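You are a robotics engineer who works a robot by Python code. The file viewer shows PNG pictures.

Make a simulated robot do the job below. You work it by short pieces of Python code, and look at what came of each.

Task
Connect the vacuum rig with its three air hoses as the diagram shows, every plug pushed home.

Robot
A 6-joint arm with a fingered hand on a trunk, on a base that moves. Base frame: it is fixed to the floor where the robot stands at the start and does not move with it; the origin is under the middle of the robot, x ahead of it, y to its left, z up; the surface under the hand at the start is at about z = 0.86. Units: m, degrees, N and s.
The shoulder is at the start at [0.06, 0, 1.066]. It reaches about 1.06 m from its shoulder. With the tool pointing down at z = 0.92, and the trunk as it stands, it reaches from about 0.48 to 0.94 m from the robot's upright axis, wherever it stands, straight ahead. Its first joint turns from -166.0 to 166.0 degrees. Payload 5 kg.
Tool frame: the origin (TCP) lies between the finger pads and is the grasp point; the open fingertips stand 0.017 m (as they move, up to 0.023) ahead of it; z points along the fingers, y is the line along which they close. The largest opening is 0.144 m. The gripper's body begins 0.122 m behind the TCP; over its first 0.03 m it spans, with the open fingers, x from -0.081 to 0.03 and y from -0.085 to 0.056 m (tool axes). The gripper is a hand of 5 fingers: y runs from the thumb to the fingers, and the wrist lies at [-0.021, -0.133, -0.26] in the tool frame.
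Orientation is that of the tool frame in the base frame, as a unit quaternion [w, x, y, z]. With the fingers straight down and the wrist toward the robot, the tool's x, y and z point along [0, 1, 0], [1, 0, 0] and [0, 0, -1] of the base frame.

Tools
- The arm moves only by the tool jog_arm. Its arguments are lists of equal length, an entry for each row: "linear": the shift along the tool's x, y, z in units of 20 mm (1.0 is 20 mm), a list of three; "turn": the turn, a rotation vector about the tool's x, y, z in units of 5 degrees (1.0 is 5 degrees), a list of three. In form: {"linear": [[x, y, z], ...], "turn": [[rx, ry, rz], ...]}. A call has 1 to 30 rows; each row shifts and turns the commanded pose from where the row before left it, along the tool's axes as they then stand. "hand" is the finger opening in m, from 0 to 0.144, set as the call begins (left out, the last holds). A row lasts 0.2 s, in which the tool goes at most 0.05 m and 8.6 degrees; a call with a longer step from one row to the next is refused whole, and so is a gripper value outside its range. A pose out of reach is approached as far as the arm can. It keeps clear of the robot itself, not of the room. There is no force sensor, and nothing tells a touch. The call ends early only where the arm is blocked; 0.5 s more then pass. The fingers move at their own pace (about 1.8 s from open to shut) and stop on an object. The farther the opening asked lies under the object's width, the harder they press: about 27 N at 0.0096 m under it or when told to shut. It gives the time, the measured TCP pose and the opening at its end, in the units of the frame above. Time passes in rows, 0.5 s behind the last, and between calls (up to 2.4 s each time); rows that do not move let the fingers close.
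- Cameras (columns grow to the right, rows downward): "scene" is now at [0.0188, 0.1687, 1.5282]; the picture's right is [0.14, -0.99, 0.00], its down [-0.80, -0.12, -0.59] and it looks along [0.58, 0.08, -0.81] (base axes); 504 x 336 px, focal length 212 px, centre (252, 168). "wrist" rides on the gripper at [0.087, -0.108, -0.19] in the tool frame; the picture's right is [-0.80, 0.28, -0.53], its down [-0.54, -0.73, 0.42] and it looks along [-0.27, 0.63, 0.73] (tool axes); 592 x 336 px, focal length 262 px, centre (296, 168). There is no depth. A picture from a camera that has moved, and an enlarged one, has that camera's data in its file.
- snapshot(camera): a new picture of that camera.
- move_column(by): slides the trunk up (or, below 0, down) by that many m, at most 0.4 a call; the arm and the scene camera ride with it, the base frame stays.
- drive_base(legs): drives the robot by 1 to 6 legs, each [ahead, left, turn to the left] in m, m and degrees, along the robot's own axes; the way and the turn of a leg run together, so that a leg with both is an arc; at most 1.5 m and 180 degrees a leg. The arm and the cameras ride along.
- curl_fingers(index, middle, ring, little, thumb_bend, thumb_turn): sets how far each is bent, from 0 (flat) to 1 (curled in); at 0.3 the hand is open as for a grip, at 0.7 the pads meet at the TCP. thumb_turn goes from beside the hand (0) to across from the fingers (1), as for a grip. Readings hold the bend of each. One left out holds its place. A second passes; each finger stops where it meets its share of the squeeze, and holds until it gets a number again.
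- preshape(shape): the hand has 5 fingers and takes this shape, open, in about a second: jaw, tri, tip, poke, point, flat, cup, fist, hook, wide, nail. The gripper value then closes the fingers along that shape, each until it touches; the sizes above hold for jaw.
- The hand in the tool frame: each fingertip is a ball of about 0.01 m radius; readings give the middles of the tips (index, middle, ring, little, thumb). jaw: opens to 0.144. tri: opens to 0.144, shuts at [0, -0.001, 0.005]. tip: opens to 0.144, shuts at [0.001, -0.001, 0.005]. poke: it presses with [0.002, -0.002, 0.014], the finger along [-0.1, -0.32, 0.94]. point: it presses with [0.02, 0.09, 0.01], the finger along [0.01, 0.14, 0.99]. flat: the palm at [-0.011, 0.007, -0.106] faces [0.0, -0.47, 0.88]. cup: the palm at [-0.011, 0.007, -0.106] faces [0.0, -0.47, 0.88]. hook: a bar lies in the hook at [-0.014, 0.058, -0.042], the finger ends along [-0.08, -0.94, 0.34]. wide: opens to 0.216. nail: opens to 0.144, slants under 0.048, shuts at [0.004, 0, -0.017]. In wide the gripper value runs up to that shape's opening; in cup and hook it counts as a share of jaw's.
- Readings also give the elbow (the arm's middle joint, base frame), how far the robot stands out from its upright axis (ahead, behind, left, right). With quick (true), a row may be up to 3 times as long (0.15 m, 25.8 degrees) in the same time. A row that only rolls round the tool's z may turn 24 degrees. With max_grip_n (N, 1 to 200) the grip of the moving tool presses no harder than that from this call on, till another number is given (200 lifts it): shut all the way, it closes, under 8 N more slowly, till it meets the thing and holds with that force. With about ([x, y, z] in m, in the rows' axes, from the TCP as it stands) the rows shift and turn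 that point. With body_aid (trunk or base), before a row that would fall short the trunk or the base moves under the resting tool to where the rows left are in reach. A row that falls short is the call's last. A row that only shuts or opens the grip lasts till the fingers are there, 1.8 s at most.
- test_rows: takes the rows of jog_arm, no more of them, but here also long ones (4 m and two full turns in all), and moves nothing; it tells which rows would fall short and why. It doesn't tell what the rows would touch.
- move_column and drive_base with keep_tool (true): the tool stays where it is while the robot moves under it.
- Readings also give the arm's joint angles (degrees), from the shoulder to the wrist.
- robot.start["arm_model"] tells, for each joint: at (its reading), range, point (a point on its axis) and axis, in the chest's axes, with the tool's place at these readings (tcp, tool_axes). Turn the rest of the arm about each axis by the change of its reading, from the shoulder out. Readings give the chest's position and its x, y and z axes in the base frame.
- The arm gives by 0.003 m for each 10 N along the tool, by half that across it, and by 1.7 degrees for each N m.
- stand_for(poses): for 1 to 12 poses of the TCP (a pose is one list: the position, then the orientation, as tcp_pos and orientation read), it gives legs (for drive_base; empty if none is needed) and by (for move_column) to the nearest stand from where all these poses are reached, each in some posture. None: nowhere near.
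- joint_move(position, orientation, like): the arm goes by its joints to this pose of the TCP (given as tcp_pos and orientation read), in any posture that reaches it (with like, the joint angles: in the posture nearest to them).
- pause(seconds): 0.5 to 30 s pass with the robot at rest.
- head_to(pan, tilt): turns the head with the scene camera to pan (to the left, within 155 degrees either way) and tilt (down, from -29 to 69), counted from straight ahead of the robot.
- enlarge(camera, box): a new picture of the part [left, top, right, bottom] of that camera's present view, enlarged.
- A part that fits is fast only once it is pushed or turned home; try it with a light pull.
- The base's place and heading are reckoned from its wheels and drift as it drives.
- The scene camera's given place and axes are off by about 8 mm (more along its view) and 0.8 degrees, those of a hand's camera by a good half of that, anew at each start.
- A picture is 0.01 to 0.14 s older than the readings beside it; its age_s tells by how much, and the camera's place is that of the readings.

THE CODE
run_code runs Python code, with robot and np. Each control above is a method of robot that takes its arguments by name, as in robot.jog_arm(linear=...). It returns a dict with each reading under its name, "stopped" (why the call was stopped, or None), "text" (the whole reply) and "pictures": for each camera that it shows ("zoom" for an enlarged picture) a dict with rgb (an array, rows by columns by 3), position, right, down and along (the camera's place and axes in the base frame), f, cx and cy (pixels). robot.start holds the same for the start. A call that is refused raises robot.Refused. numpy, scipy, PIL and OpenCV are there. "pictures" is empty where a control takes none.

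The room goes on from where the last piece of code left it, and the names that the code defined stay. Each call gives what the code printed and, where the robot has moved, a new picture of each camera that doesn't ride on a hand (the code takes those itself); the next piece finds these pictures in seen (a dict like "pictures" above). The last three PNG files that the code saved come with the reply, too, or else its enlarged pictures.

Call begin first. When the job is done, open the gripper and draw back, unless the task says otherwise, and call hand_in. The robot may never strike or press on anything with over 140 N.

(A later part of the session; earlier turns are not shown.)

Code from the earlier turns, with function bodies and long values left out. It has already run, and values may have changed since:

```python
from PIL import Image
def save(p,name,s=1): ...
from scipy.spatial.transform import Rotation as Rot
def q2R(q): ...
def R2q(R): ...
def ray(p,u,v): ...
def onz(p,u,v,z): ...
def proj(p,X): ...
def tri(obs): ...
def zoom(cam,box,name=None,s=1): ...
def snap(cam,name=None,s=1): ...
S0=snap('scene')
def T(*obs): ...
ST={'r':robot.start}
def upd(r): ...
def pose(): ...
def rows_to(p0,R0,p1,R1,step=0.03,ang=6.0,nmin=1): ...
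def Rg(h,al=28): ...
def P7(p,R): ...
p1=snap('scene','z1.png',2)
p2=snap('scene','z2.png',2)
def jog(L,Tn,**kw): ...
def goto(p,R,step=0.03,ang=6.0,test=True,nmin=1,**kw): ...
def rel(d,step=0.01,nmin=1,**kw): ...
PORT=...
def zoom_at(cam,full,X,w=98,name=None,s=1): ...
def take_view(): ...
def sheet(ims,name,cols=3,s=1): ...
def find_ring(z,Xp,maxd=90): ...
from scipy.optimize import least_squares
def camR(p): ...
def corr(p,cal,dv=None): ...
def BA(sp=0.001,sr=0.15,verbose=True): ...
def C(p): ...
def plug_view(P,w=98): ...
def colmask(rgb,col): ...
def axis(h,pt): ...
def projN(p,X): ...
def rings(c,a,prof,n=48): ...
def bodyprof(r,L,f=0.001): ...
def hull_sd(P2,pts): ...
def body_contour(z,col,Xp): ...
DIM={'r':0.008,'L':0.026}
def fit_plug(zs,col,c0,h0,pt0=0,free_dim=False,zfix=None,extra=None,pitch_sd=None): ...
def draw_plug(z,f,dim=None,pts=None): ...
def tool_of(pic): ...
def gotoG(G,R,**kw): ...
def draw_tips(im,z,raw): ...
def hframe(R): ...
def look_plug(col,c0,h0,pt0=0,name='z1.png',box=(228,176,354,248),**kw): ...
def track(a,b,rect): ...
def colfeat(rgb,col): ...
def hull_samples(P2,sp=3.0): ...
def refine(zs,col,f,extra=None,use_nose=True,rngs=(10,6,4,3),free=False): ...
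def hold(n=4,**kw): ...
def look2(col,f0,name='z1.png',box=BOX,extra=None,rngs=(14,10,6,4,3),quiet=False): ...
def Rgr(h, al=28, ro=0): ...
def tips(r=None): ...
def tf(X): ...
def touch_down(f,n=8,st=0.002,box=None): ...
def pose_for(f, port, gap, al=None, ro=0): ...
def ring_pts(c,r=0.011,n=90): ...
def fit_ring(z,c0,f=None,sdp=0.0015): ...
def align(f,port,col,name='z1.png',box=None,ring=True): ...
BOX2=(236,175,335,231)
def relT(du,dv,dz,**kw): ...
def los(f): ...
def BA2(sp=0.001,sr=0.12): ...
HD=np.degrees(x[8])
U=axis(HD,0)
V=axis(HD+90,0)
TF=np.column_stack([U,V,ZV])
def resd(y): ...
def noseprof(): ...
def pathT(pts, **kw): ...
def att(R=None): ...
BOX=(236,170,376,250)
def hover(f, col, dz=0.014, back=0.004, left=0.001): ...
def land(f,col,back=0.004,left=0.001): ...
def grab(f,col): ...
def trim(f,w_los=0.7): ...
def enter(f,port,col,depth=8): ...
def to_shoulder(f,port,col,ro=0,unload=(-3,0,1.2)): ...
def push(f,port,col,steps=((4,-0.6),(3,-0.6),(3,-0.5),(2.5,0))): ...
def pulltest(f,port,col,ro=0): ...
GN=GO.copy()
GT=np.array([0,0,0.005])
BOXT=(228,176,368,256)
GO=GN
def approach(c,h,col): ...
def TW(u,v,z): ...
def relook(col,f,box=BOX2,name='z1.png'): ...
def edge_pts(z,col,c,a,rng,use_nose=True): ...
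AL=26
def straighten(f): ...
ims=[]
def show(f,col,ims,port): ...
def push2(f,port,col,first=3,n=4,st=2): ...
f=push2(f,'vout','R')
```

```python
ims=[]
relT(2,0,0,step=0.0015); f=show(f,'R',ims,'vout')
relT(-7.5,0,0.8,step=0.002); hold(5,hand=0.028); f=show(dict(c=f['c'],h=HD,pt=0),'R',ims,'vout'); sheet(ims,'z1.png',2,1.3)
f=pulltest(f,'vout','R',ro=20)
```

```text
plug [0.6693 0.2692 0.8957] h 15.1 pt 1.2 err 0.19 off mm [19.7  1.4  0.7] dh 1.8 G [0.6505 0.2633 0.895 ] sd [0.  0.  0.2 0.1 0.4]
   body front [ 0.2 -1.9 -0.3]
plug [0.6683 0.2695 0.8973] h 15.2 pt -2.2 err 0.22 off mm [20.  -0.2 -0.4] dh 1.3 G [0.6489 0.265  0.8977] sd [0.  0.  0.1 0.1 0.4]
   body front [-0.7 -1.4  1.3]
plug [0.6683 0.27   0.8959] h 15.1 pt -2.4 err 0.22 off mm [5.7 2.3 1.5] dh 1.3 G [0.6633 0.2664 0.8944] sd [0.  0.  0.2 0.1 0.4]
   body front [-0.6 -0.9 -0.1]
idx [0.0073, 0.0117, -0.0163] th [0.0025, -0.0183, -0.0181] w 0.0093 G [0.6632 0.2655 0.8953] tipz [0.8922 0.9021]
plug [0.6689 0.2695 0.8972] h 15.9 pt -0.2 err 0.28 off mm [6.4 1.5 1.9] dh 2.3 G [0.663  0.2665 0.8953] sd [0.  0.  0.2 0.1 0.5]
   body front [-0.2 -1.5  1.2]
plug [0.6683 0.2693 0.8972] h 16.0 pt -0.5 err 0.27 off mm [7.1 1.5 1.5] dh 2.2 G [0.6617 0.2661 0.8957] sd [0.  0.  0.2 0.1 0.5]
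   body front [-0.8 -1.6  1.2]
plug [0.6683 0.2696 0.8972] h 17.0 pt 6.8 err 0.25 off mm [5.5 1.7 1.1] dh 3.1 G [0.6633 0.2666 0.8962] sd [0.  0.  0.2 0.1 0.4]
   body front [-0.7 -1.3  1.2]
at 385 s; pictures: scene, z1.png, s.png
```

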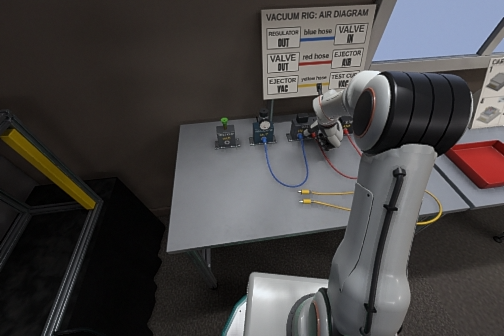

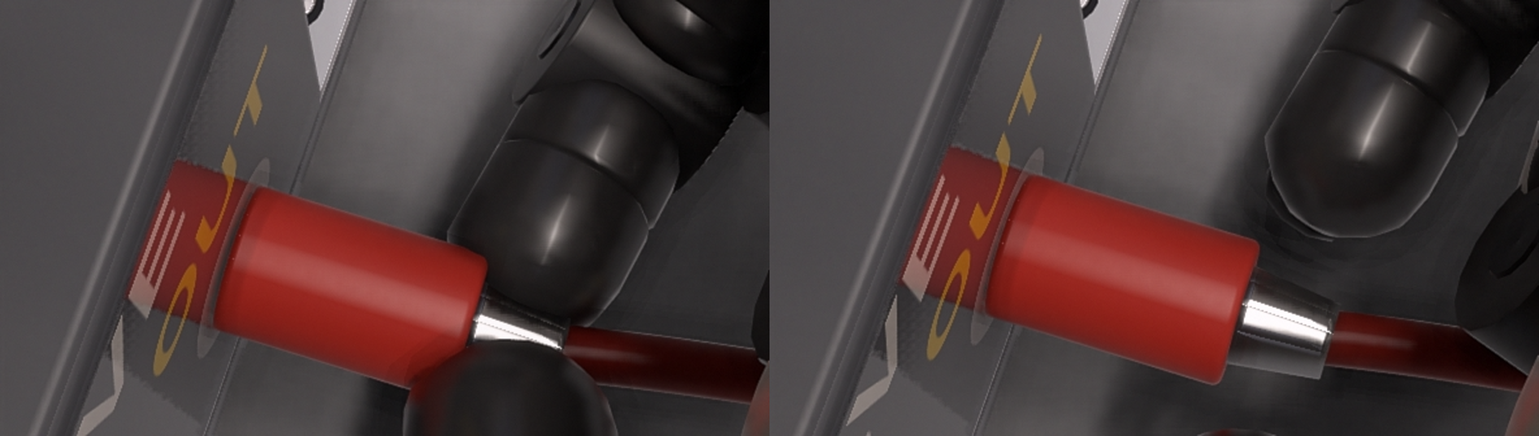

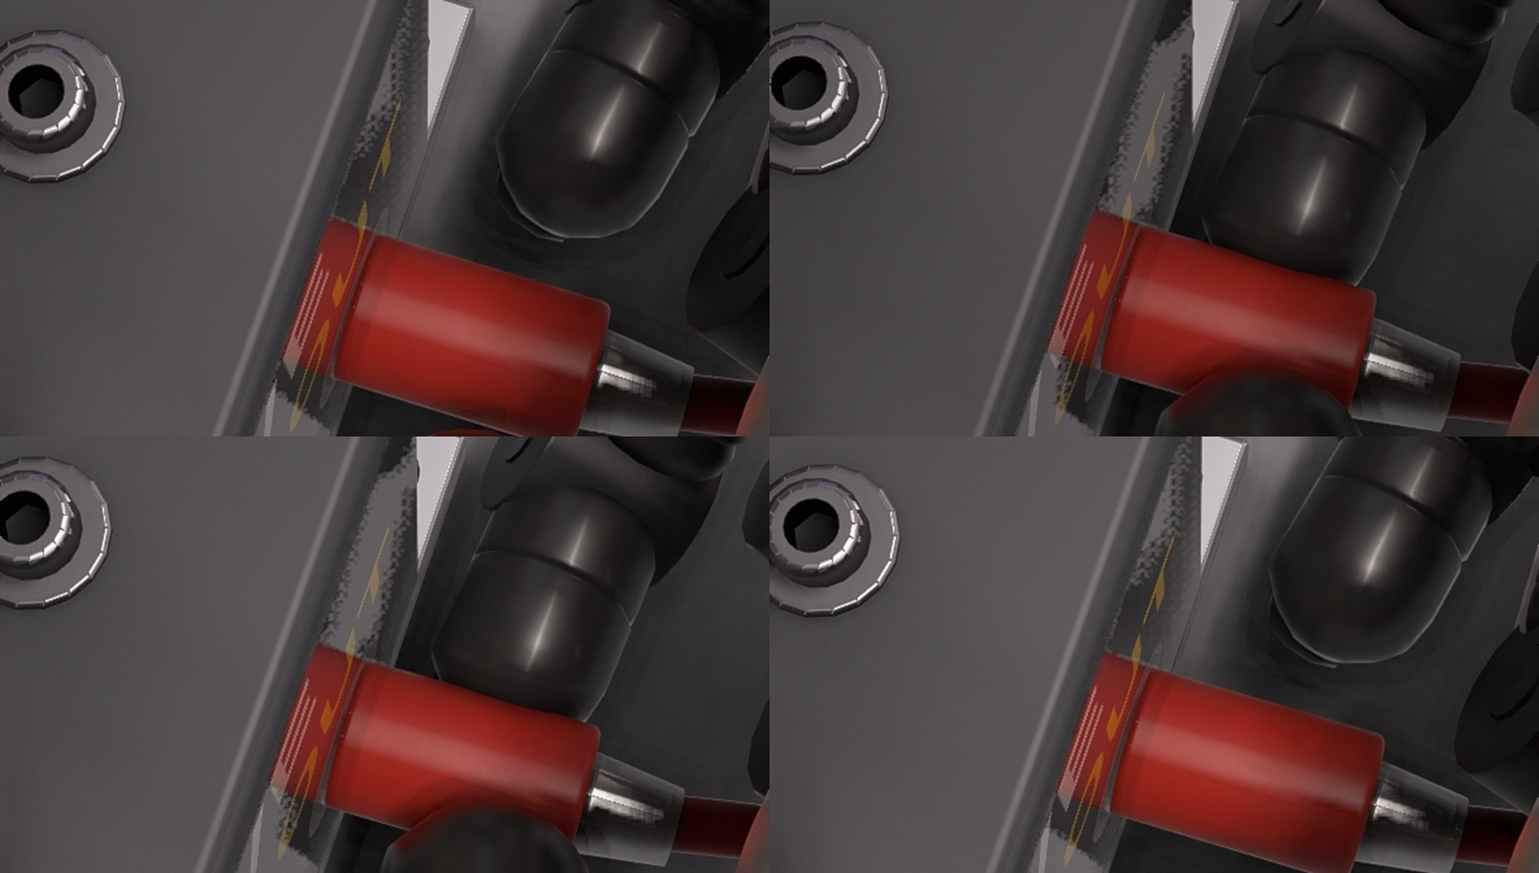

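```python
r=relT(-15,-3,8,step=0.006); r=relT(-35,-20,80,step=0.02)
r=gotoG(TW(-0.20,0.12,1.02),Rgr(40,AL)); sc=snap('scene'); zs=zoom('scene',[280,140,460,260],'z1.png',2)
for uv in [(305,191.5),(306,201.5)]: print(tf(onz(sc,*uv,0.868)))
p0,R0=pose()
for nm,(X,h) in {'Y1':(TW(-0.27,-0.11,0.87),100),'Y2':(TW(-0.315,-0.11,0.87),100),'park':(TW(-0.33,0.2,0.875),90)}.items():
    R=Rgr(h,AL); L,Tn=rows_to(p0,R0,X-R@GO,R,0.05,10); print(nm,robot.test_rows(linear=L,turn=Tn)['text'].split('\n')[0])
```

```text
[-0.2704 -0.1113  0.868 ]
[-0.3127 -0.1015  0.868 ]
Y1 would fall short: row 3, 4, 5, 6 (row 3: joint 3 at its end (1 is at the shoulder); short by 0.042 m and 9.0 degrees; another posture of the arm reaches the last pose; with body_aid the robot looks for a place from which the rows are in reach)
Y2 would fall short: row 2, 3, 4, 5, 6 (row 2: joint 3 at its end (1 is at the shoulder); short by 0.01 m and 2.0 degrees; another posture of the arm reaches the last pose; with body_aid the robot looks for a place from which the rows are in reach)
park would fall short: row 3, 4, 5 (row 3: joint 3 at its end (1 is at the shoulder); short by 0.025 m and 6.0 degrees; the last pose is in reach with the trunk moved by -0.2 m; with body_aid the robot looks for a place from which the rows are in reach)
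at 392 s; pictures: scene, z1.png
```

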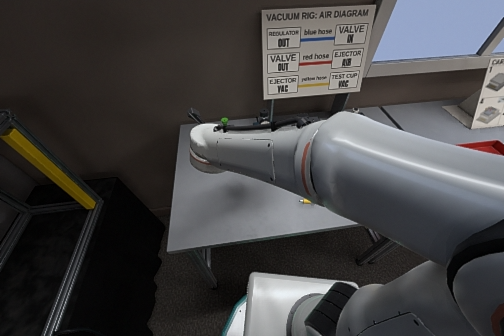

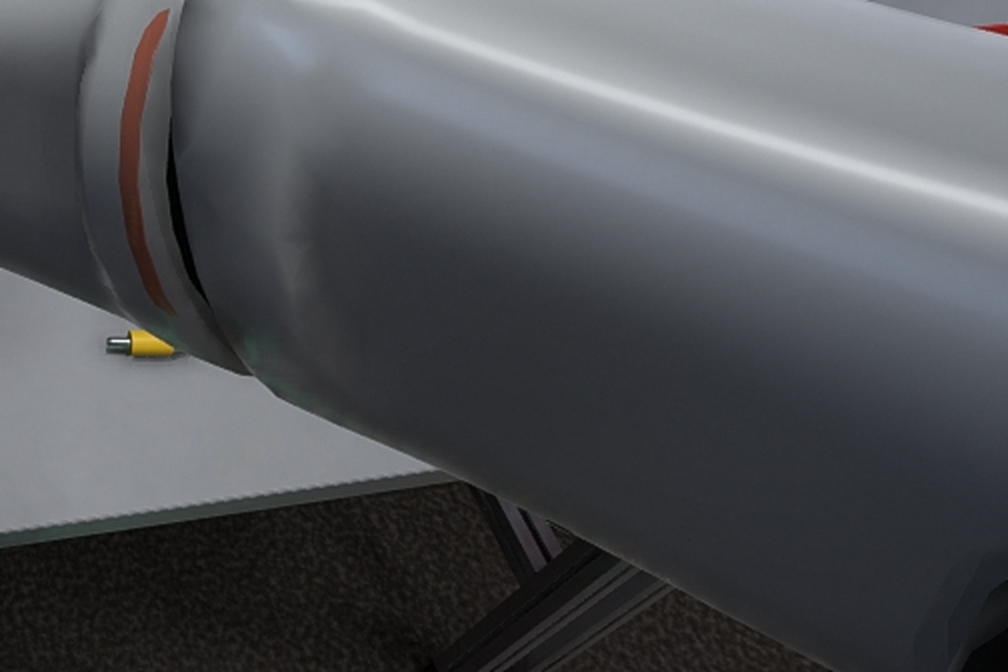

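```python
AM=robot.start['arm_model']; JI=[0,1,3,4,5,6]
def FK(q):
    R=np.eye(3);t=np.zeros(3)
    for i,j in enumerate(JI):
        a=np.array(AM['axis'][j]);pt=np.array(AM['point'][j]); Q=Rot.from_rotvec(a/np.linalg.norm(a)*np.radians(q[i]-AM['at'][j])).as_matrix()
        t=t+R@(pt-Q@pt); R=R@Q
    return R@np.array(AM['tcp'])+t,R@np.array(AM['tool_axes']).T
qn=np.array(ST['r']['joint angles'])[JI]; ch=np.array(ST['r']['chest position']); print(FK(qn)[0]+ch,pose()[0],qn)
def IK(p,R,chest,q0):
    s=least_squares(lambda q:np.r_[FK(q)[0]+chest-p,0.3*Rot.from_matrix(FK(q)[1].T@R).as_rotvec()],q0); return s.x,np.linalg.norm(s.fun)
tg={'Y1':(TW(-0.27,-0.11,0.87),100,0),'Y2':(TW(-0.315,-0.11,0.87),100,0),'Y2hi':(TW(-0.315,-0.11,0.95),100,0),'park':(TW(-0.33,0.1,0.875),90,0),'park2':(TW(-0.30,0.2,0.875),70,0),'vac':(TW(-0.015,-0.43,0.9),14,20),'cup':(TW(-0.015,0.16,0.9),14,0)}
for dx,dy,dz in [(0,0,0),(-0.12,0,0),(-0.15,-0.05,0),(-0.08,0,-0.15),(0,0,-0.22)]:
    print(dx,dy,dz)
    for nm,(X,h,ro) in tg.items():
        R=Rgr(h,AL,ro); q,e=IK(X-R@GO,R,ch+[dx,dy,dz],qn); print('  ',nm,np.round(q),round(e,3))
```

```text
[0.4091 0.555  1.0047] [0.409  0.5583 1.0036] [-46.4  -5.9 129.1 -70.8  59.9 123.1]
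0 0 0
   Y1 [ 24.  10. 139. -89. -46.  98.] 0.0
   Y2 [ 29.   5. 145. -90. -49.  96.] 0.0
   Y2hi [  29.   -7.  143. -103.  -55.  118.] 0.0
   park [-21. -14. 164. -21. -18.  61.] 0.0
   park2 [ -57.   -1.  151. -106.   35.  165.] 0.0
   vac [ 20.  43.  76. -18.  40.  64.] 0.0
   cup [-44.  41.  84. -72.  78. 132.] 0.0
-0.12 0 0
   Y1 [ 18.  23. 119. -93. -44. 109.] 0.0
   Y2 [ 21.  18. 126. -92. -45. 105.] 0.0
   Y2hi [  21.    9.  124. -103.  -50.  123.] 0.0
   park [-13.   4. 145. -40. -19.  75.] 0.0
   park2 [ -40.   10.  138. -116.   25.  166.] 0.0
   vac [ 17.  74.  20. -26.  69.  55.] 0.0
   cup [-37.  57.  55. -71.  83. 116.] 0.0
-0.15 -0.05 0
   Y1 [ 11.  25. 116. -92. -39. 112.] 0.0
   Y2 [ 14.  20. 124. -89. -40. 107.] 0.0
   Y2hi [  14.   11.  122. -103.  -44.  126.] 0.0
   park [-20.  10. 138. -29. -15.  68.] 0.0
   park2 [ -43.   16.  128. -106.   26.  157.] 0.0
   vac [ 12.  78.  12. -29.  72.  59.] 0.011
   cup [-39.  81.  12. -76. 102.  95.] 0.0
-0.08 0 -0.15
   Y1 [  20.    2.  121. -110.  -55.  138.] 0.0
   Y2 [  23.   -3.  127. -109.  -57.  136.] 0.0
   Y2hi [  23.   -9.  120. -114.  -66.  150.] 0.0
   park [-15. -23. 144.  27.  23.  -9.] 0.0
   park2 [-45. -14. 136. -61.  34. 105.] 0.0
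   vac [ 17.  57.  30. -28.  78.  50.] 0.0
   cup [-39.  43.  57. -73.  94. 105.] 0.0
0 0 -0.22
   Y1 [  24.  -14.  127. -113.  -66.  149.] 0.0
   Y2 [  29.  -20.  132. -112.  -71.  148.] 0.0
   Y2hi [ 29. -23. 122.  21.  82. -66.] 0.0
   park [-21. -44. 145.   1.  41.  13.] 0.0
   park2 [-57. -28. 136. -58.  55.  95.] 0.0
   vac [ 20.  36.  56. -25.  72.  51.] 0.0
   cup [-44.  30.  69. -76. 100. 104.] 0.0
at 392 s; pictures: none, as the robot has not moved
```

```python
def simpath(way,chest,q0,verbose=True):
    q=q0.copy(); p0=FK(q)[0]+chest; R0=FK(q)[1]; out=[]
    for nm,X,h,al,ro in way:
        R1=Rgr(h,al,ro); p1=X-R1@GO; rv=Rot.from_matrix(R0.T@R1).as_rotvec(); n=max(3,int(np.linalg.norm(p1-p0)/0.02),int(np.degrees(np.linalg.norm(rv))/4)); Q=[]
        for i in range(1,n+1):
            q,e=IK(p0+(p1-p0)*i/n,R0@Rot.from_rotvec(rv*i/n).as_matrix(),chest,q); Q.append(q)
        Q=np.array(Q); p0,R0=p1,R1
        if verbose: print('  %-7s'%nm,np.round(q),'min q5 %.0f max q3 %.0f min q3 %.0f e %.3f'%(Q[:,4].min(),Q[:,2].max(),Q[:,2].min(),e))
    return q
way=[('up',TW(-0.2,0.0,1.0),50,0,0),('overY2',TW(-0.31,-0.11,0.96),100,10,0),('Y2',TW(-0.313,-0.105,0.87),100,10,0),('mid',TW(-0.32,0.0,0.89),95,10,0),('park',TW(-0.29,0.18,0.875),75,10,0),
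('up',TW(-0.29,0.15,0.96),75,5,0),('overY1',TW(-0.27,-0.115,0.96),100,10,0),('Y1',TW(-0.27,-0.115,0.87),100,24,0),('lift',TW(-0.26,-0.13,0.94),90,24,0),('mid',TW(-0.20,-0.35,0.95),45,24,10),('vac',TW(-0.015,-0.43,0.9),14,24,20),
('up',TW(-0.10,-0.43,1.0),20,20,10),('overY2',TW(-0.29,0.18,0.96),75,5,0),('Y2',TW(-0.29,0.18,0.87),75,24,0),('mid',TW(-0.2,0.2,0.92),45,24,0),('cup',TW(-0.015,0.16,0.9),14,24,0)]
for d in [(-0.07,0,0),(-0.10,-0.05,0),(-0.07,-0.05,0.1)]:
    print(d); simpath(way,ch+np.array(d),qn)
```

```text
(-0.07, 0, 0)
  up      [-26.   8. 112. -60.  61.  74.] min q5 58 max q3 127 min q3 112 e 0.000
  overY2  [ 15.  -6. 135.  42.  34. -71.] min q5 21 max q3 135 min q3 116 e 0.000
  Y2      [  14.    5.  139.   74.   26. -101.] min q5 26 max q3 139 min q3 136 e 0.000
  mid     [ -5.  -5. 147.  79.   9. -78.] min q5 9 max q3 147 min q3 141 e 0.000
  park    [-45.   7. 136. 116. -33. -45.] min q5 -33 max q3 147 min q3 136 e 0.000
  up      [-42.  -3. 131. 141. -44. -73.] min q5 -44 max q3 135 min q3 131 e 0.000
  overY1  [  13.   -0.  128.  238.  -33. -231.] min q5 -39 max q3 138 min q3 128 e 0.000
  Y1      [  20.   17.  128.  268.  -42. -257.] min q5 -42 max q3 129 min q3 128 e 0.000
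  lift    [  19.    6.  128.  259.  -38. -238.] min q5 -41 max q3 129 min q3 128 e 0.000
  mid     [  26.   20.  104.  210.  -27. -162.] min q5 -36 max q3 127 min q3 104 e 0.000
  vac     [ 18.  57.  50. 187. -55. -91.] min q5 -55 max q3 101 min q3 50 e 0.000
  up      [ 19.  36.  73. 177. -49. -99.] min q5 -53 max q3 73 min q3 55 e 0.000
  overY2  [-46.  -1. 129. 142. -47. -69.] min q5 -47 max q3 130 min q3 77 e 0.000
  Y2      [-40.   5. 144.  69. -23.  -0.] min q5 -38 max q3 144 min q3 133 e 0.000
  mid     [-48.  16. 119. 130. -51. -18.] min q5 -51 max q3 141 min q3 119 e 0.000
  cup     [-40.  50.  67. 156. -82. -13.] min q5 -82 max q3 115 min q3 67 e 0.000
(-0.1, -0.05, 0)
  up      [-29.  15. 102. -61.  66.  74.] min q5 59 max q3 126 min q3 102 e 0.000
  overY2  [  6.  -3. 131.  40.  28. -59.] min q5 20 max q3 131 min q3 107 e 0.000
  Y2      [  6.   8. 136.  78.  20. -95.] min q5 20 max q3 136 min q3 133 e 0.000
  mid     [-13.   0. 141.  69.   4. -59.] min q5 4 max q3 141 min q3 137 e 0.000
  park    [-47.  14. 126. 122. -35. -49.] min q5 -35 max q3 140 min q3 126 e 0.000
  up      [-45.   5. 122. 143. -46. -71.] min q5 -46 max q3 125 min q3 122 e 0.000
  overY1  [   5.    3.  125.  232.  -28. -222.] min q5 -42 max q3 131 min q3 124 e 0.000
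  Y1      [  12.   18.  125.  271.  -37. -255.] min q5 -37 max q3 126 min q3 125 e 0.000
  lift    [  11.    8.  126.  258.  -32. -234.] min q5 -35 max q3 126 min q3 126 e 0.000
  mid     [  19.   21.  103.  201.  -26. -149.] min q5 -30 max q3 124 min q3 103 e 0.000
  vac     [ 13.  61.  42. 186. -60. -85.] min q5 -60 max q3 99 min q3 42 e 0.000
  up      [ 14.  38.  68. 175. -53. -92.] min q5 -58 max q3 68 min q3 48 e 0.000
  overY2  [-48.   7. 119. 144. -49. -69.] min q5 -50 max q3 121 min q3 73 e 0.000
  Y2      [-43.  12. 134.  80. -24.  -8.] min q5 -41 max q3 134 min q3 123 e 0.000
  mid     [-49.  24. 108. 134. -54. -21.] min q5 -54 max q3 131 min q3 108 e 0.000
  cup     [-41.  63.  44. 163. -92. -15.] min q5 -92 max q3 103 min q3 44 e 0.000
(-0.07, -0.05, 0.1)
  up      [-31.  19. 113. -65.  55.  92.] min q5 55 max q3 128 min q3 113 e 0.000
  overY2  [  7.   6. 140. -84. -21.  86.] min q5 -21 max q3 140 min q3 117 e 0.000
  Y2      [  6.  21. 140. -42. -27.  46.] min q5 -27 max q3 141 min q3 140 e 0.000
  mid     [-15.  14. 146.  -1. -21.  25.] min q5 -26 max q3 146 min q3 142 e 0.000
  park    [-50.  26. 129.  97. -34. -18.] min q5 -34 max q3 145 min q3 129 e 0.000
  up      [-48.  13. 129. 123. -39. -50.] min q5 -39 max q3 129 min q3 129 e 0.000
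  overY1  [  5.  11. 133. -89. -20.  92.] min q5 -35 max q3 139 min q3 131 e 0.000
  Y1      [ 13.  30. 129. -65. -39.  77.] min q5 -39 max q3 133 min q3 129 e 0.000
  lift    [ 12.  18. 132. -70. -31.  89.] min q5 -37 max q3 132 min q3 130 e 0.000
  mid     [  21.   27.  111. -139.  -11.  181.] min q5 -29 max q3 131 min q3 111 e 0.000
  vac     [  14.   61.   57. -182.  -42.  273.] min q5 -42 max q3 107 min q3 57 e 0.000
  up      [  15.   39.   82. -196.  -37.  271.] min q5 -41 max q3 82 min q3 62 e 0.000
  overY2  [ -51.   15.  126. -233.  -41.  311.] min q5 -41 max q3 129 min q3 86 e 0.000
  Y2      [ -46.   27.  136. -304.  -35.  387.] min q5 -35 max q3 136 min q3 129 e 0.000
  mid     [ -52.   32.  112. -238.  -49.  356.] min q5 -49 max q3 134 min q3 112 e 0.000
  cup     [ -43.   65.   55. -204.  -82.  351.] min q5 -82 max q3 108 min q3 55 e 0.000
at 392 s; pictures: none, as the robot has not moved
```

```python
chA=ch+np.array([-0.09,0.0,0]); chB=chA+V*0.30
print('A'); q=simpath([('up',TW(-0.2,0.0,1.0),50,0,0),('overY2',TW(-0.31,-0.11,0.96),100,5,0),('Y2hi',TW(-0.313,-0.105,0.92),100,24,0),('Y2',TW(-0.313,-0.105,0.87),100,24,0),('lift',TW(-0.33,-0.10,0.895),100,24,0)],chA,qn)
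print('B'); q=simpath([('mid',TW(-0.25,0.18,0.92),70,24,0),('mid',TW(-0.15,0.17,0.92),30,24,0),('cup',TW(-0.015,0.16,0.9),14,24,0),('up',TW(-0.15,0.12,1.0),40,5,0)],chB,q)
print('A'); q=simpath([('overY1',TW(-0.27,-0.115,0.96),100,5,0),('Y1',TW(-0.27,-0.115,0.87),100,24,0),('lift',TW(-0.26,-0.13,0.94),90,24,0),('mid',TW(-0.20,-0.35,0.95),45,24,10),('vac',TW(-0.015,-0.43,0.9),14,24,20)],chA,q)
```

```text
A
  up      [-25.  10. 109. -60.  61.  73.] min q5 58 max q3 127 min q3 109 e 0.000
  overY2  [ 11.  -5. 133.  36.  28. -62.] min q5 20 max q3 133 min q3 112 e 0.000
  Y2hi    [ 21.   7. 131.  57.  46. -90.] min q5 32 max q3 132 min q3 131 e 0.000
  Y2      [  21.   14.  132.   67.   43. -101.] min q5 43 max q3 132 min q3 131 e 0.000
  lift    [ 22.   8. 134.  62.  44. -97.] min q5 43 max q3 134 min q3 133 e 0.000
B
  mid     [ 10.   6. 133.  87.  14. -72.] min q5 14 max q3 135 min q3 133 e 0.000
  mid     [  -9.   18.  116.  282.   33. -232.] min q5 1 max q3 132 min q3 116 e 0.000
  cup     [ -13.   42.   80.  291.   55. -243.] min q5 36 max q3 111 min q3 80 e 0.000
  up      [  -5.   18.   99.  306.   51. -292.] min q5 51 max q3 99 min q3 84 e 0.000
A
  overY1  [   9.    1.  126.  394.   27. -419.] min q5 20 max q3 126 min q3 103 e 0.000
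  Y1      [  19.   19.  124.  425.   42. -456.] min q5 30 max q3 126 min q3 124 e 0.000
  lift    [  18.    9.  125.  419.   37. -435.] min q5 37 max q3 125 min q3 125 e 0.000
  mid     [  25.   23.  101.  374.   28. -353.] min q5 27 max q3 124 min q3 101 e 0.000
  vac     [  17.   62.   40.  336.   60. -302.] min q5 29 max q3 97 min q3 40 e 0.000
at 392 s; pictures: none, as the robot has not moved
```

```python
q=simpath([('up',TW(-0.2,0.0,1.0),50,0,0),('overY2',TW(-0.31,-0.11,0.96),100,5,0),('Y2',TW(-0.313,-0.105,0.87),100,24,0),('lift',TW(-0.33,-0.10,0.895),100,24,0)],chA,qn,False)
print('B'); q=simpath([('mid',TW(-0.28,0.19,0.95),90,24,20),('mid',TW(-0.15,0.17,0.95),25,24,20),('cup',TW(-0.015,0.16,0.9),14,24,10),('up',TW(-0.15,0.12,1.0),40,5,10)],chB,q)
r=gotoG(TW(-0.2,0.0,1.0),Rgr(50,0))
r=upd(robot.drive_base(legs=[[-0.09,0,0]])); print(r['robot x, y, heading'],r['tcp_pos'])
r=gotoG(TW(-0.2,0.0,1.0),Rgr(50,0))
r=gotoG(TW(-0.31,-0.11,0.97),Rgr(100,5),step=0.02,ang=4); print(r['joint angles'] if r else None)
full=C(snap('wrist','w.png',2))
```

```text
B
  mid     [ 14.  12. 114.  20.  53. -39.] min q5 43 max q3 131 min q3 114 e 0.000
  mid     [ -2.  17. 107. -27.  37.  82.] min q5 32 max q3 115 min q3 107 e 0.000
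  cup     [ -9.  41.  79. -53.  50. 108.] min q5 38 max q3 104 min q3 79 e 0.000
  up      [ -1.  21.  92. -40.  57.  51.] min q5 50 max q3 92 min q3 82 e 0.000
goto err [-0.0031 -0.0005  0.    ] 0.3861416781678183
[-0.1817, 0.3051, 0.8] [0.3346, 0.4351, 0.9859]
goto err [ 0.0028 -0.0014 -0.0023] 0.7965099785840658
[11.2, -5.5, 0.0, 132.3, 35.1, 28.1, -60.7]
at 398 s; pictures: scene, w.png
```

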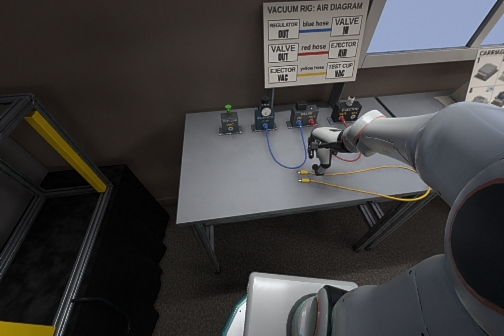

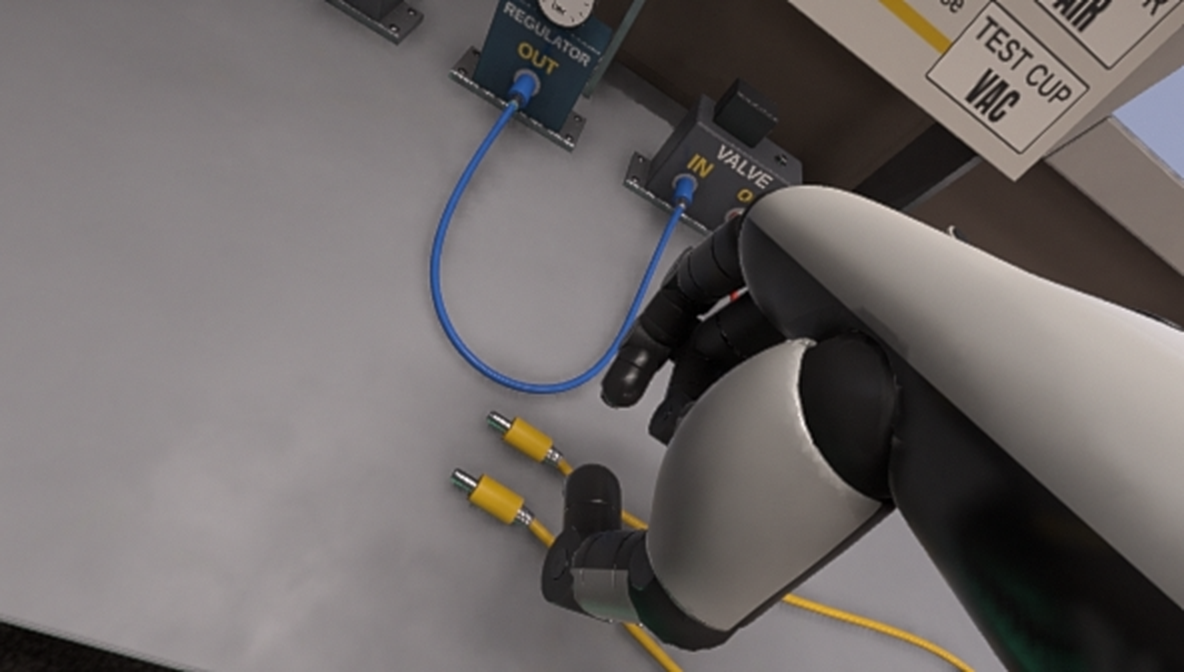

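```python
YP={}
for k,(u,v) in {'Y1':(528/2,439/2),'Y2':(497/2,499/2)}.items():
    c0=onz(full,u,v,0.8685); z=C(zoom_at('wrist',full,c0)); g=refine([z],'Y',fit_plug([z],'Y',c0,95,0,zfix=0.8685,pitch_sd=0.3))
    o,d=ray(z,*proj(z,g['c'])); YP[k]=(o+d*(0.8685-o[2])/d[2],g['h']); print(k,YP[k],tf(YP[k][0]),g['c'],g['pt'],g['err'])
print('lateral',(YP['Y2'][0]-YP['Y1'][0])@axis(YP['Y2'][1]+90,0),'along',(YP['Y2'][0]-YP['Y1'][0])@axis(YP['Y2'][1],0))
pts=np.array([onz(S0,u,v,0.863) for u,v in [(234,188),(260,190),(290,186),(325,183),(345,186),(360,197),(365,210),(358,221),(342,226),(320,223),(290,214),(260,206),(231,198)]]); print('hose len',np.linalg.norm(np.diff(pts,axis=0),axis=1).sum())
```

```text
Y1 (array([0.3826, 0.3206, 0.8685]), np.float64(95.51047796716188)) [-0.2782 -0.1022  0.8685] [0.3829 0.3205 0.8678] 1.3150506522988312 0.008822801764503552
Y2 (array([0.343 , 0.3172, 0.8685]), np.float64(95.04693637517167)) [-0.3174 -0.0959  0.8685] [0.3432 0.3171 0.8678] 0.3659173009981831 0.22184170049636023
lateral 0.03975335943476314 along 9.2882077350437e-05
hose len 1.0083019223723482
at 398 s; pictures: 746_zoom.png, 747_zoom.png
```

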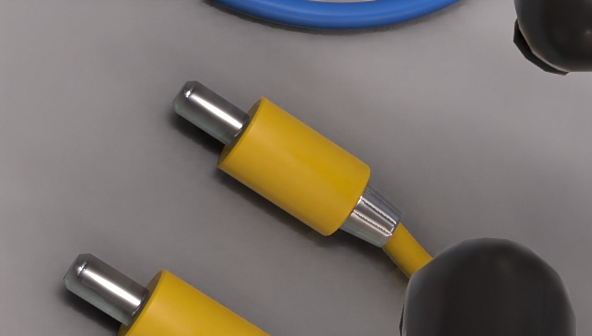

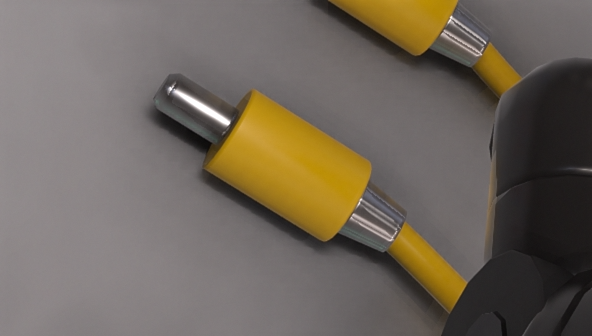

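```python
r=upd(robot.preshape(shape='tip')); GO=GT; r=hold(7,hand=0.028)
c,h=YP['Y2']; r=gotoG(c+0.002*axis(h+90,0)+[0,0,0.06],Rgr(h,24,-1),step=0.015,ang=4)
r=gotoG(c+0.002*axis(h+90,0)+[0,0,0.024],Rgr(h,24,-1),step=0.01); tips(); print(r['joint angles'])
raw=zoom('wrist',BOXT); f=look2('Y',fit_plug([C(raw)],'Y',c,h,0,zfix=0.8685,pitch_sd=0.3),box=BOXT)
```

```text
idx [0.0001, 0.0227, 0.0058] th [0.0001, -0.0249, 0.0039] w 0.0283 G [0.342  0.3157 0.8937] tipz [0.8935 0.8943]
[21.0, 5.0, 0.0, 135.4, 65.6, 40.7, -91.9]
plug [0.3431 0.3179 0.8695] h 94.6 pt -0.7 err 0.19 off mm [ -0.4  -1.5 -22.7] dh -0.3 G [0.3416 0.3182 0.8922] sd [0.3 0.1 0.6 0.3 0.6]
at 406 s; pictures: scene, z1.png
```

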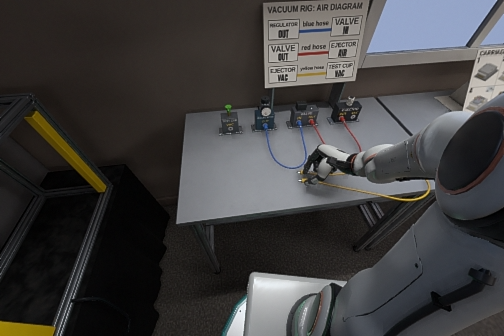

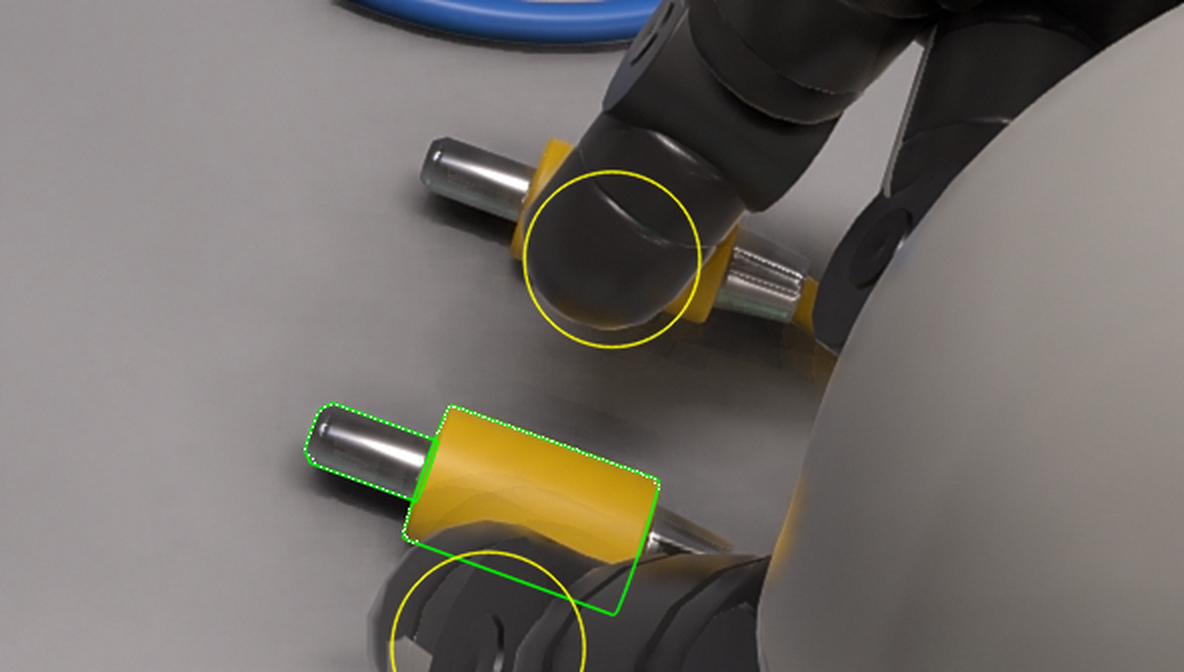

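```python
ims=[]
r=rel(f['H']@np.array([-0.001,-0.0005,0.872-0.893]),step=0.004); tips(); ims.append(zoom('wrist',BOXT)['rgb'])
r=hold(7,hand=0.0,max_grip_n=20); tips(); ims.append(zoom('wrist',BOXT)['rgb'])
if r['gripper_width']>0.004:
    r=rel([0,0,0.005],step=0.003); r=rel(f['H']@np.array([0.025,0.028,0]),step=0.006); r=rel([0,0,-0.003],step=0.002); tips(); print(r['joint angles']); ims.append(zoom('wrist',BOXT)['rgb'])
    r=hold(5,hand=0.03); ims.append(zoom('wrist',BOXT)['rgb']); gY=pose()[0]+pose()[1]@GO; r=rel([0,0,0.06],step=0.015)
sheet(ims,'s.png',2); zoom('scene',[260,140,440,260],'z1.png',2);
```

```text
idx [0.0001, 0.0227, 0.0058] th [0.0008, -0.0246, 0.0039] w 0.0283 G [0.3413 0.3149 0.8743] tipz [0.874  0.8752]
idx [0.0016, 0.0107, 0.0049] th [0.0027, -0.0155, 0.0045] w 0.0084 G [0.341  0.3149 0.874 ] tipz [0.875  0.8753]
idx [0.0026, 0.0073, 0.0042] th [0.0013, -0.0101, 0.0034] w 0.0024 G [0.3135 0.337  0.8794] tipz [0.8814 0.8812]
[19.5, 2.2, 0.0, 141.6, 72.8, 38.8, -97.7]
at 417 s; pictures: scene, s.png, z1.png
```

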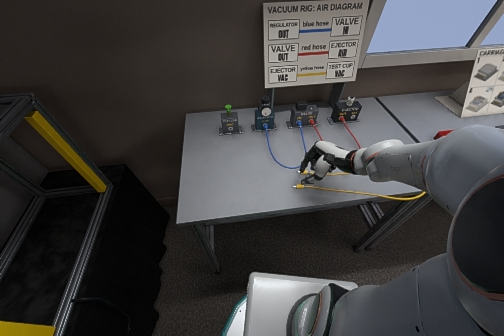

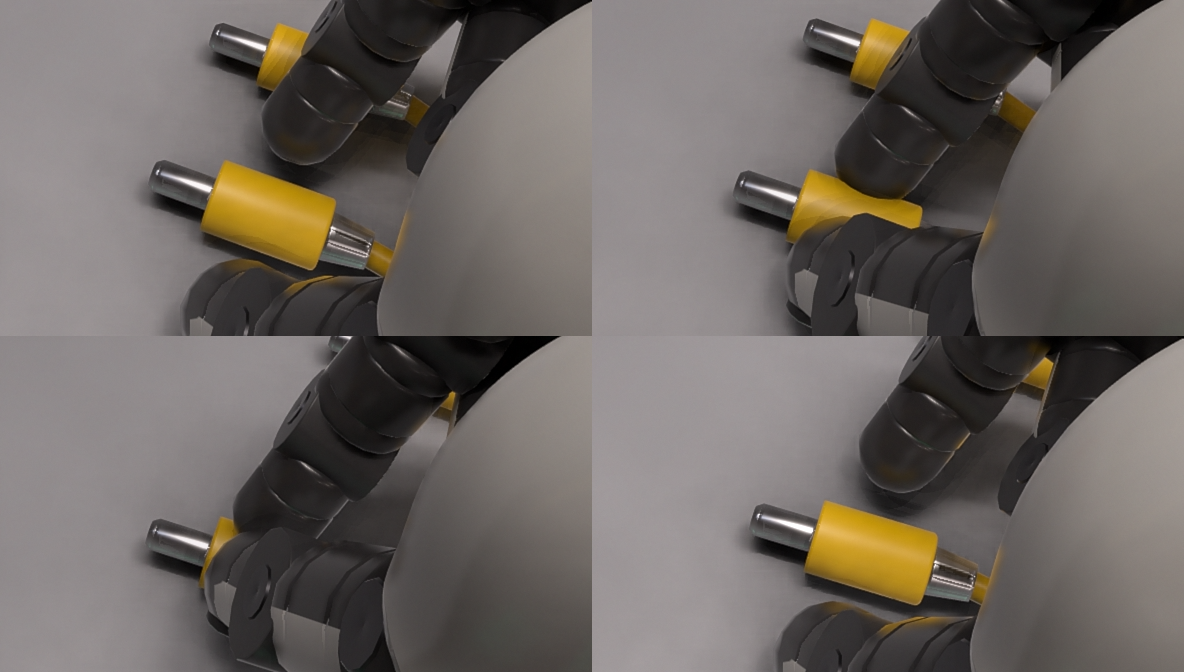

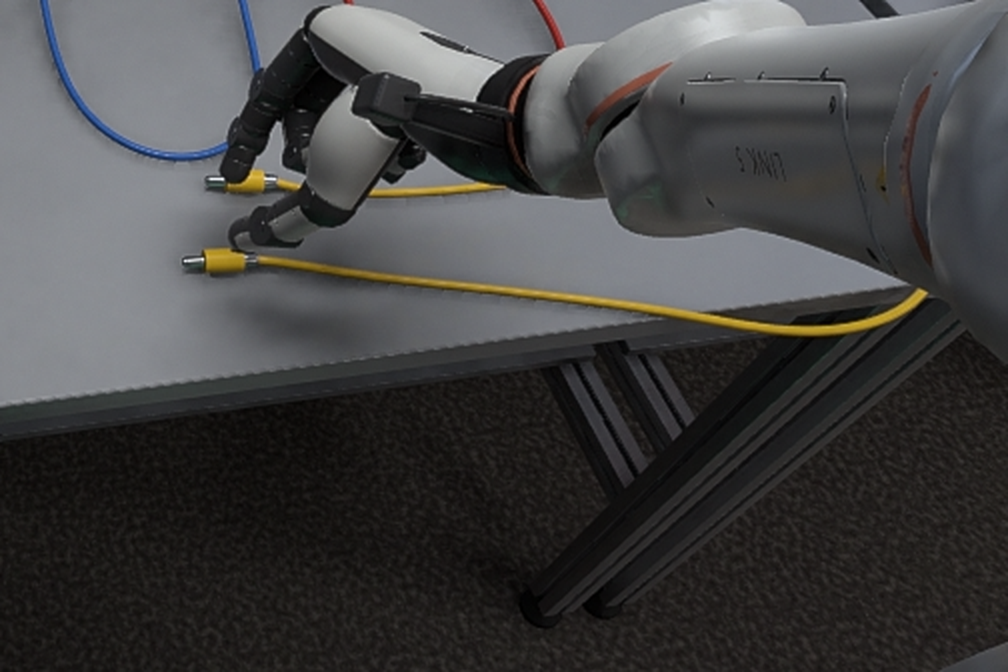

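```python
r=upd(robot.preshape(shape='nail')); GO=GN; r=hold(7,hand=0.032); AL=25
c=np.r_[gY[:2],0.8685]+0.001*axis(95,0); h=95
r=gotoG(c-0.004*axis(h,0)+[0,0,0.03],Rgr(h,AL),step=0.012); tips(); print(r['joint angles'])
raw=zoom('wrist',BOX); f=look2('Y',fit_plug([C(raw)],'Y',c,h,0,zfix=0.8685,pitch_sd=0.3),box=BOX,name=None)
f=hover(f,'Y'); f=land(f,'Y')
```

```text
idx [0.0027, 0.0266, -0.0162] th [0.003, -0.0266, -0.0182] w 0.0317 G [0.3096 0.3353 0.899 ] tipz [0.8981 0.8997]
[19.5, 2.7, 0.0, 141.3, 71.0, 40.0, -96.1]
plug [0.3139 0.3383 0.8702] h 97.8 pt -0.9 err 0.18 off mm [  1.7  -3.2 -28.8] dh 2.9 G [0.3108 0.3363 0.899 ] sd [0.2 0.1 0.4 0.3 0.6]
idx [0.0027, 0.0266, -0.0162] th [0.003, -0.0266, -0.0182] w 0.0317 G [0.3155 0.3359 0.8821] tipz [0.8809 0.883 ]
plug [0.3135 0.3381 0.8687] h 98.1 pt -0.7 err 0.17 off mm [  2.4   2.9 -12.2] dh 0.2 G [0.3167 0.3361 0.8809] sd [0.1 0.  0.3 0.3 0.5]
off [  2.4145   2.8003 -12.3729]
idx [0.0031, 0.0265, -0.0167] th [0.003, -0.0266, -0.0182] w 0.0326 G [0.316  0.3332 0.871 ] tipz [0.8704 0.872 ]
plug [0.3138 0.3371 0.8687] h 97.9 pt -0.8 err 0.02 off mm [ 4.6  1.7 -1.2] dh 0.1 G [0.3161 0.3328 0.87  ] sd [0.1 0.  0.2 0.2 0.4]
at 426 s; pictures: scene, z1.png, z2.png
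```

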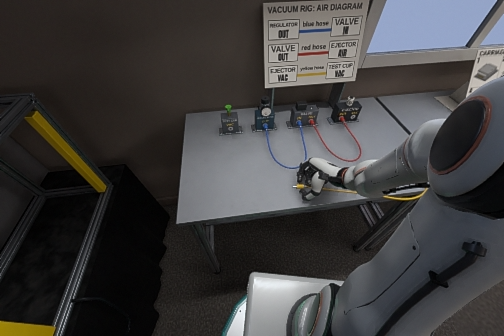

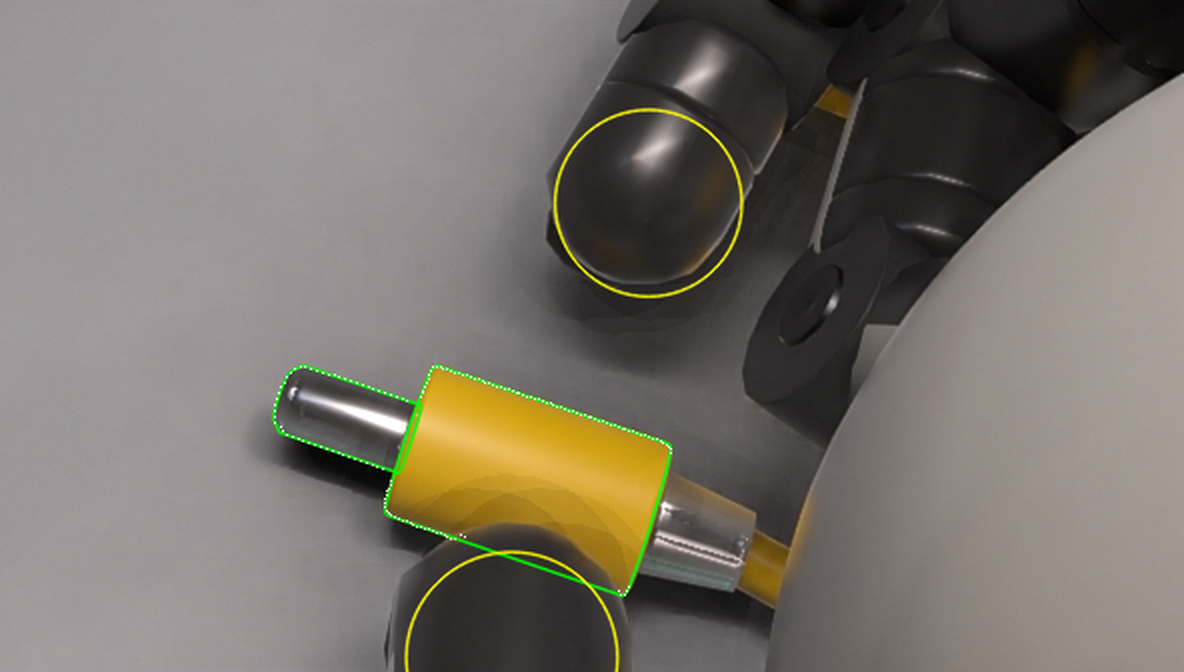

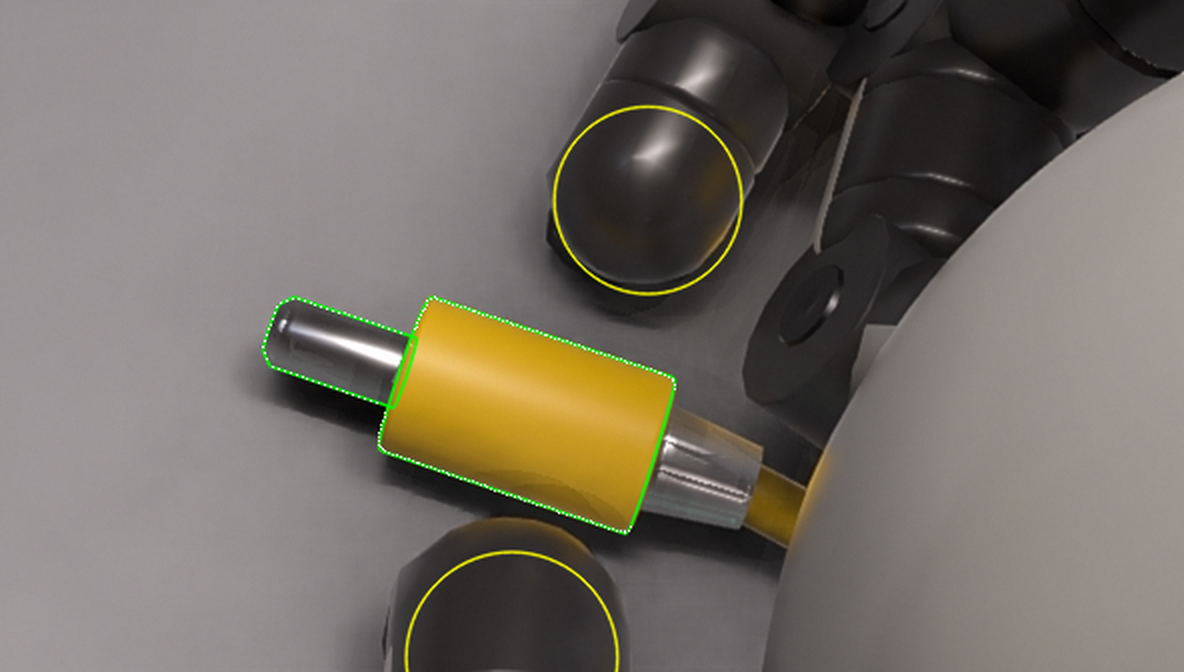

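```python
f=grab(f,'Y')
print('black stand foot',onz(p2,585/2,360/2,0),onz(p2,790/2,445/2,0),onz(p1,360/2,355/2,0)); print(ST['r']['stands out'],ST['r']['robot x, y, heading'])
```

```text
idx [0.0049, 0.013, -0.0162] th [0.0035, -0.018, -0.0184] w 0.0101 G [0.3155 0.3326 0.8707] tipz [0.8705 0.872 ]
idx [0.0041, 0.0124, -0.0158] th [0.004, -0.0185, -0.018] w 0.0085 G [0.3167 0.3334 0.8937] tipz [0.8928 0.8949]
plug [0.3134 0.3389 0.8921] h 100.6 pt -0.2 err 0.23 off mm [ 5.2  1.8 -2.2] dh 2.8 G [0.3159 0.334  0.8942] sd [0.1 0.  0.2 0.1 0.2]
black stand foot [-0.3525  1.0085  0.    ] [0.4081 1.2    0.    ] [-0.3461  0.9951  0.    ]
[0.574, 0.319, 0.319, 0.319] [-0.1817, 0.305, 0.8]
at 430 s; pictures: scene, z1.png
```

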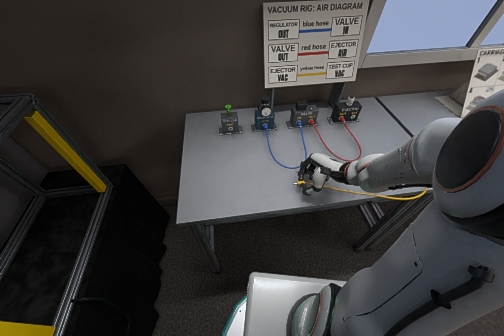

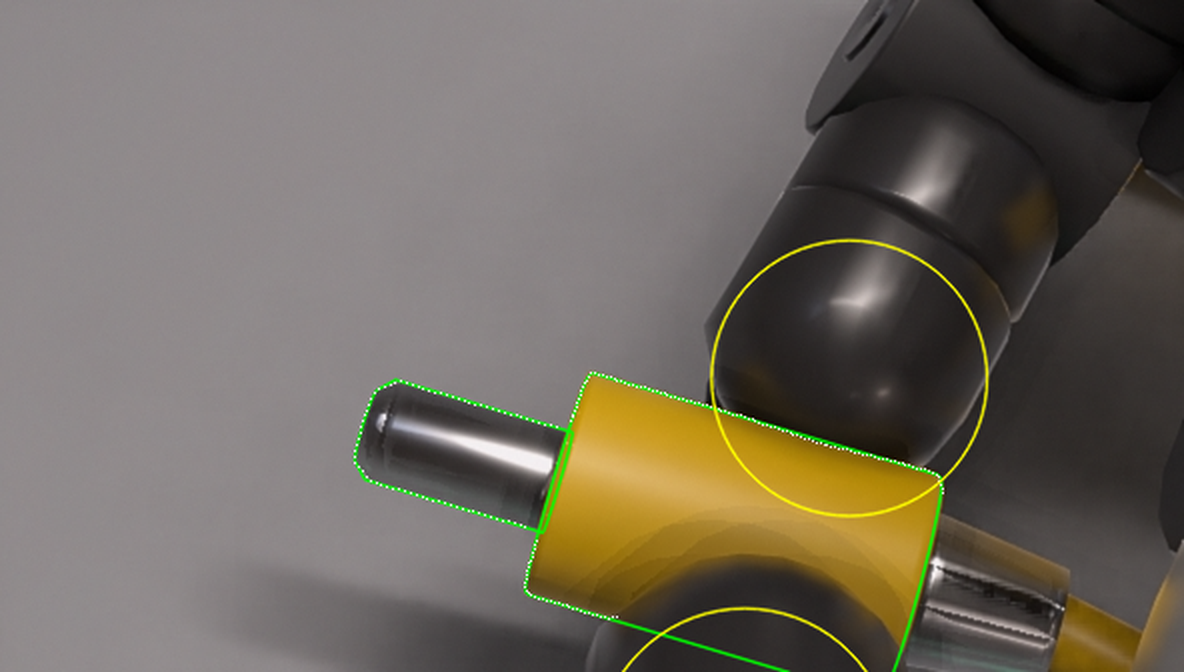

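```python
r=upd(robot.drive_base(legs=[[-0.056,0.243,0]])); print(r['robot x, y, heading'],r['chest position'],r['chest axes'][0]); tips()
f=look2('Y',f,box=BOX2,rngs=(20,14,10,6,4,3))
ch2=np.array(r['chest position']); qn=np.array(r['joint angles'])[JI]
q=simpath([('mid',TW(-0.30,0.19,0.95),90,25,20),('mid',TW(-0.15,0.17,0.95),25,25,20),('cup',TW(-0.015,0.16,0.9),14,25,10)],ch2,qn)
```

```text
[-0.237, 0.5492, 0.5] [-0.2423, 0.5497, 1.0662] [1.0, 0.007, -0.0006]
idx [0.0041, 0.0124, -0.0158] th [0.004, -0.0185, -0.018] w 0.0085 G [0.2561 0.5781 0.8931] tipz [0.8922 0.8943]
plug [0.2558 0.5821 0.8917] h 100.3 pt -0.7 err 0.24 off mm [ 5.2  1.8 -2.2] dh 2.6 G [0.2582 0.5772 0.8939] sd [0.1 0.  0.2 0.1 0.2]
  mid     [ 10.   6. 122.  23.  49. -35.] min q5 40 max q3 136 min q3 122 e 0.000
  mid     [ -7.  16. 109. -32.  37.  92.] min q5 29 max q3 122 min q3 109 e 0.000
  cup     [-14.  41.  81. -55.  52. 114.] min q5 38 max q3 106 min q3 81 e 0.000
at 432 s; pictures: scene, z1.png
```

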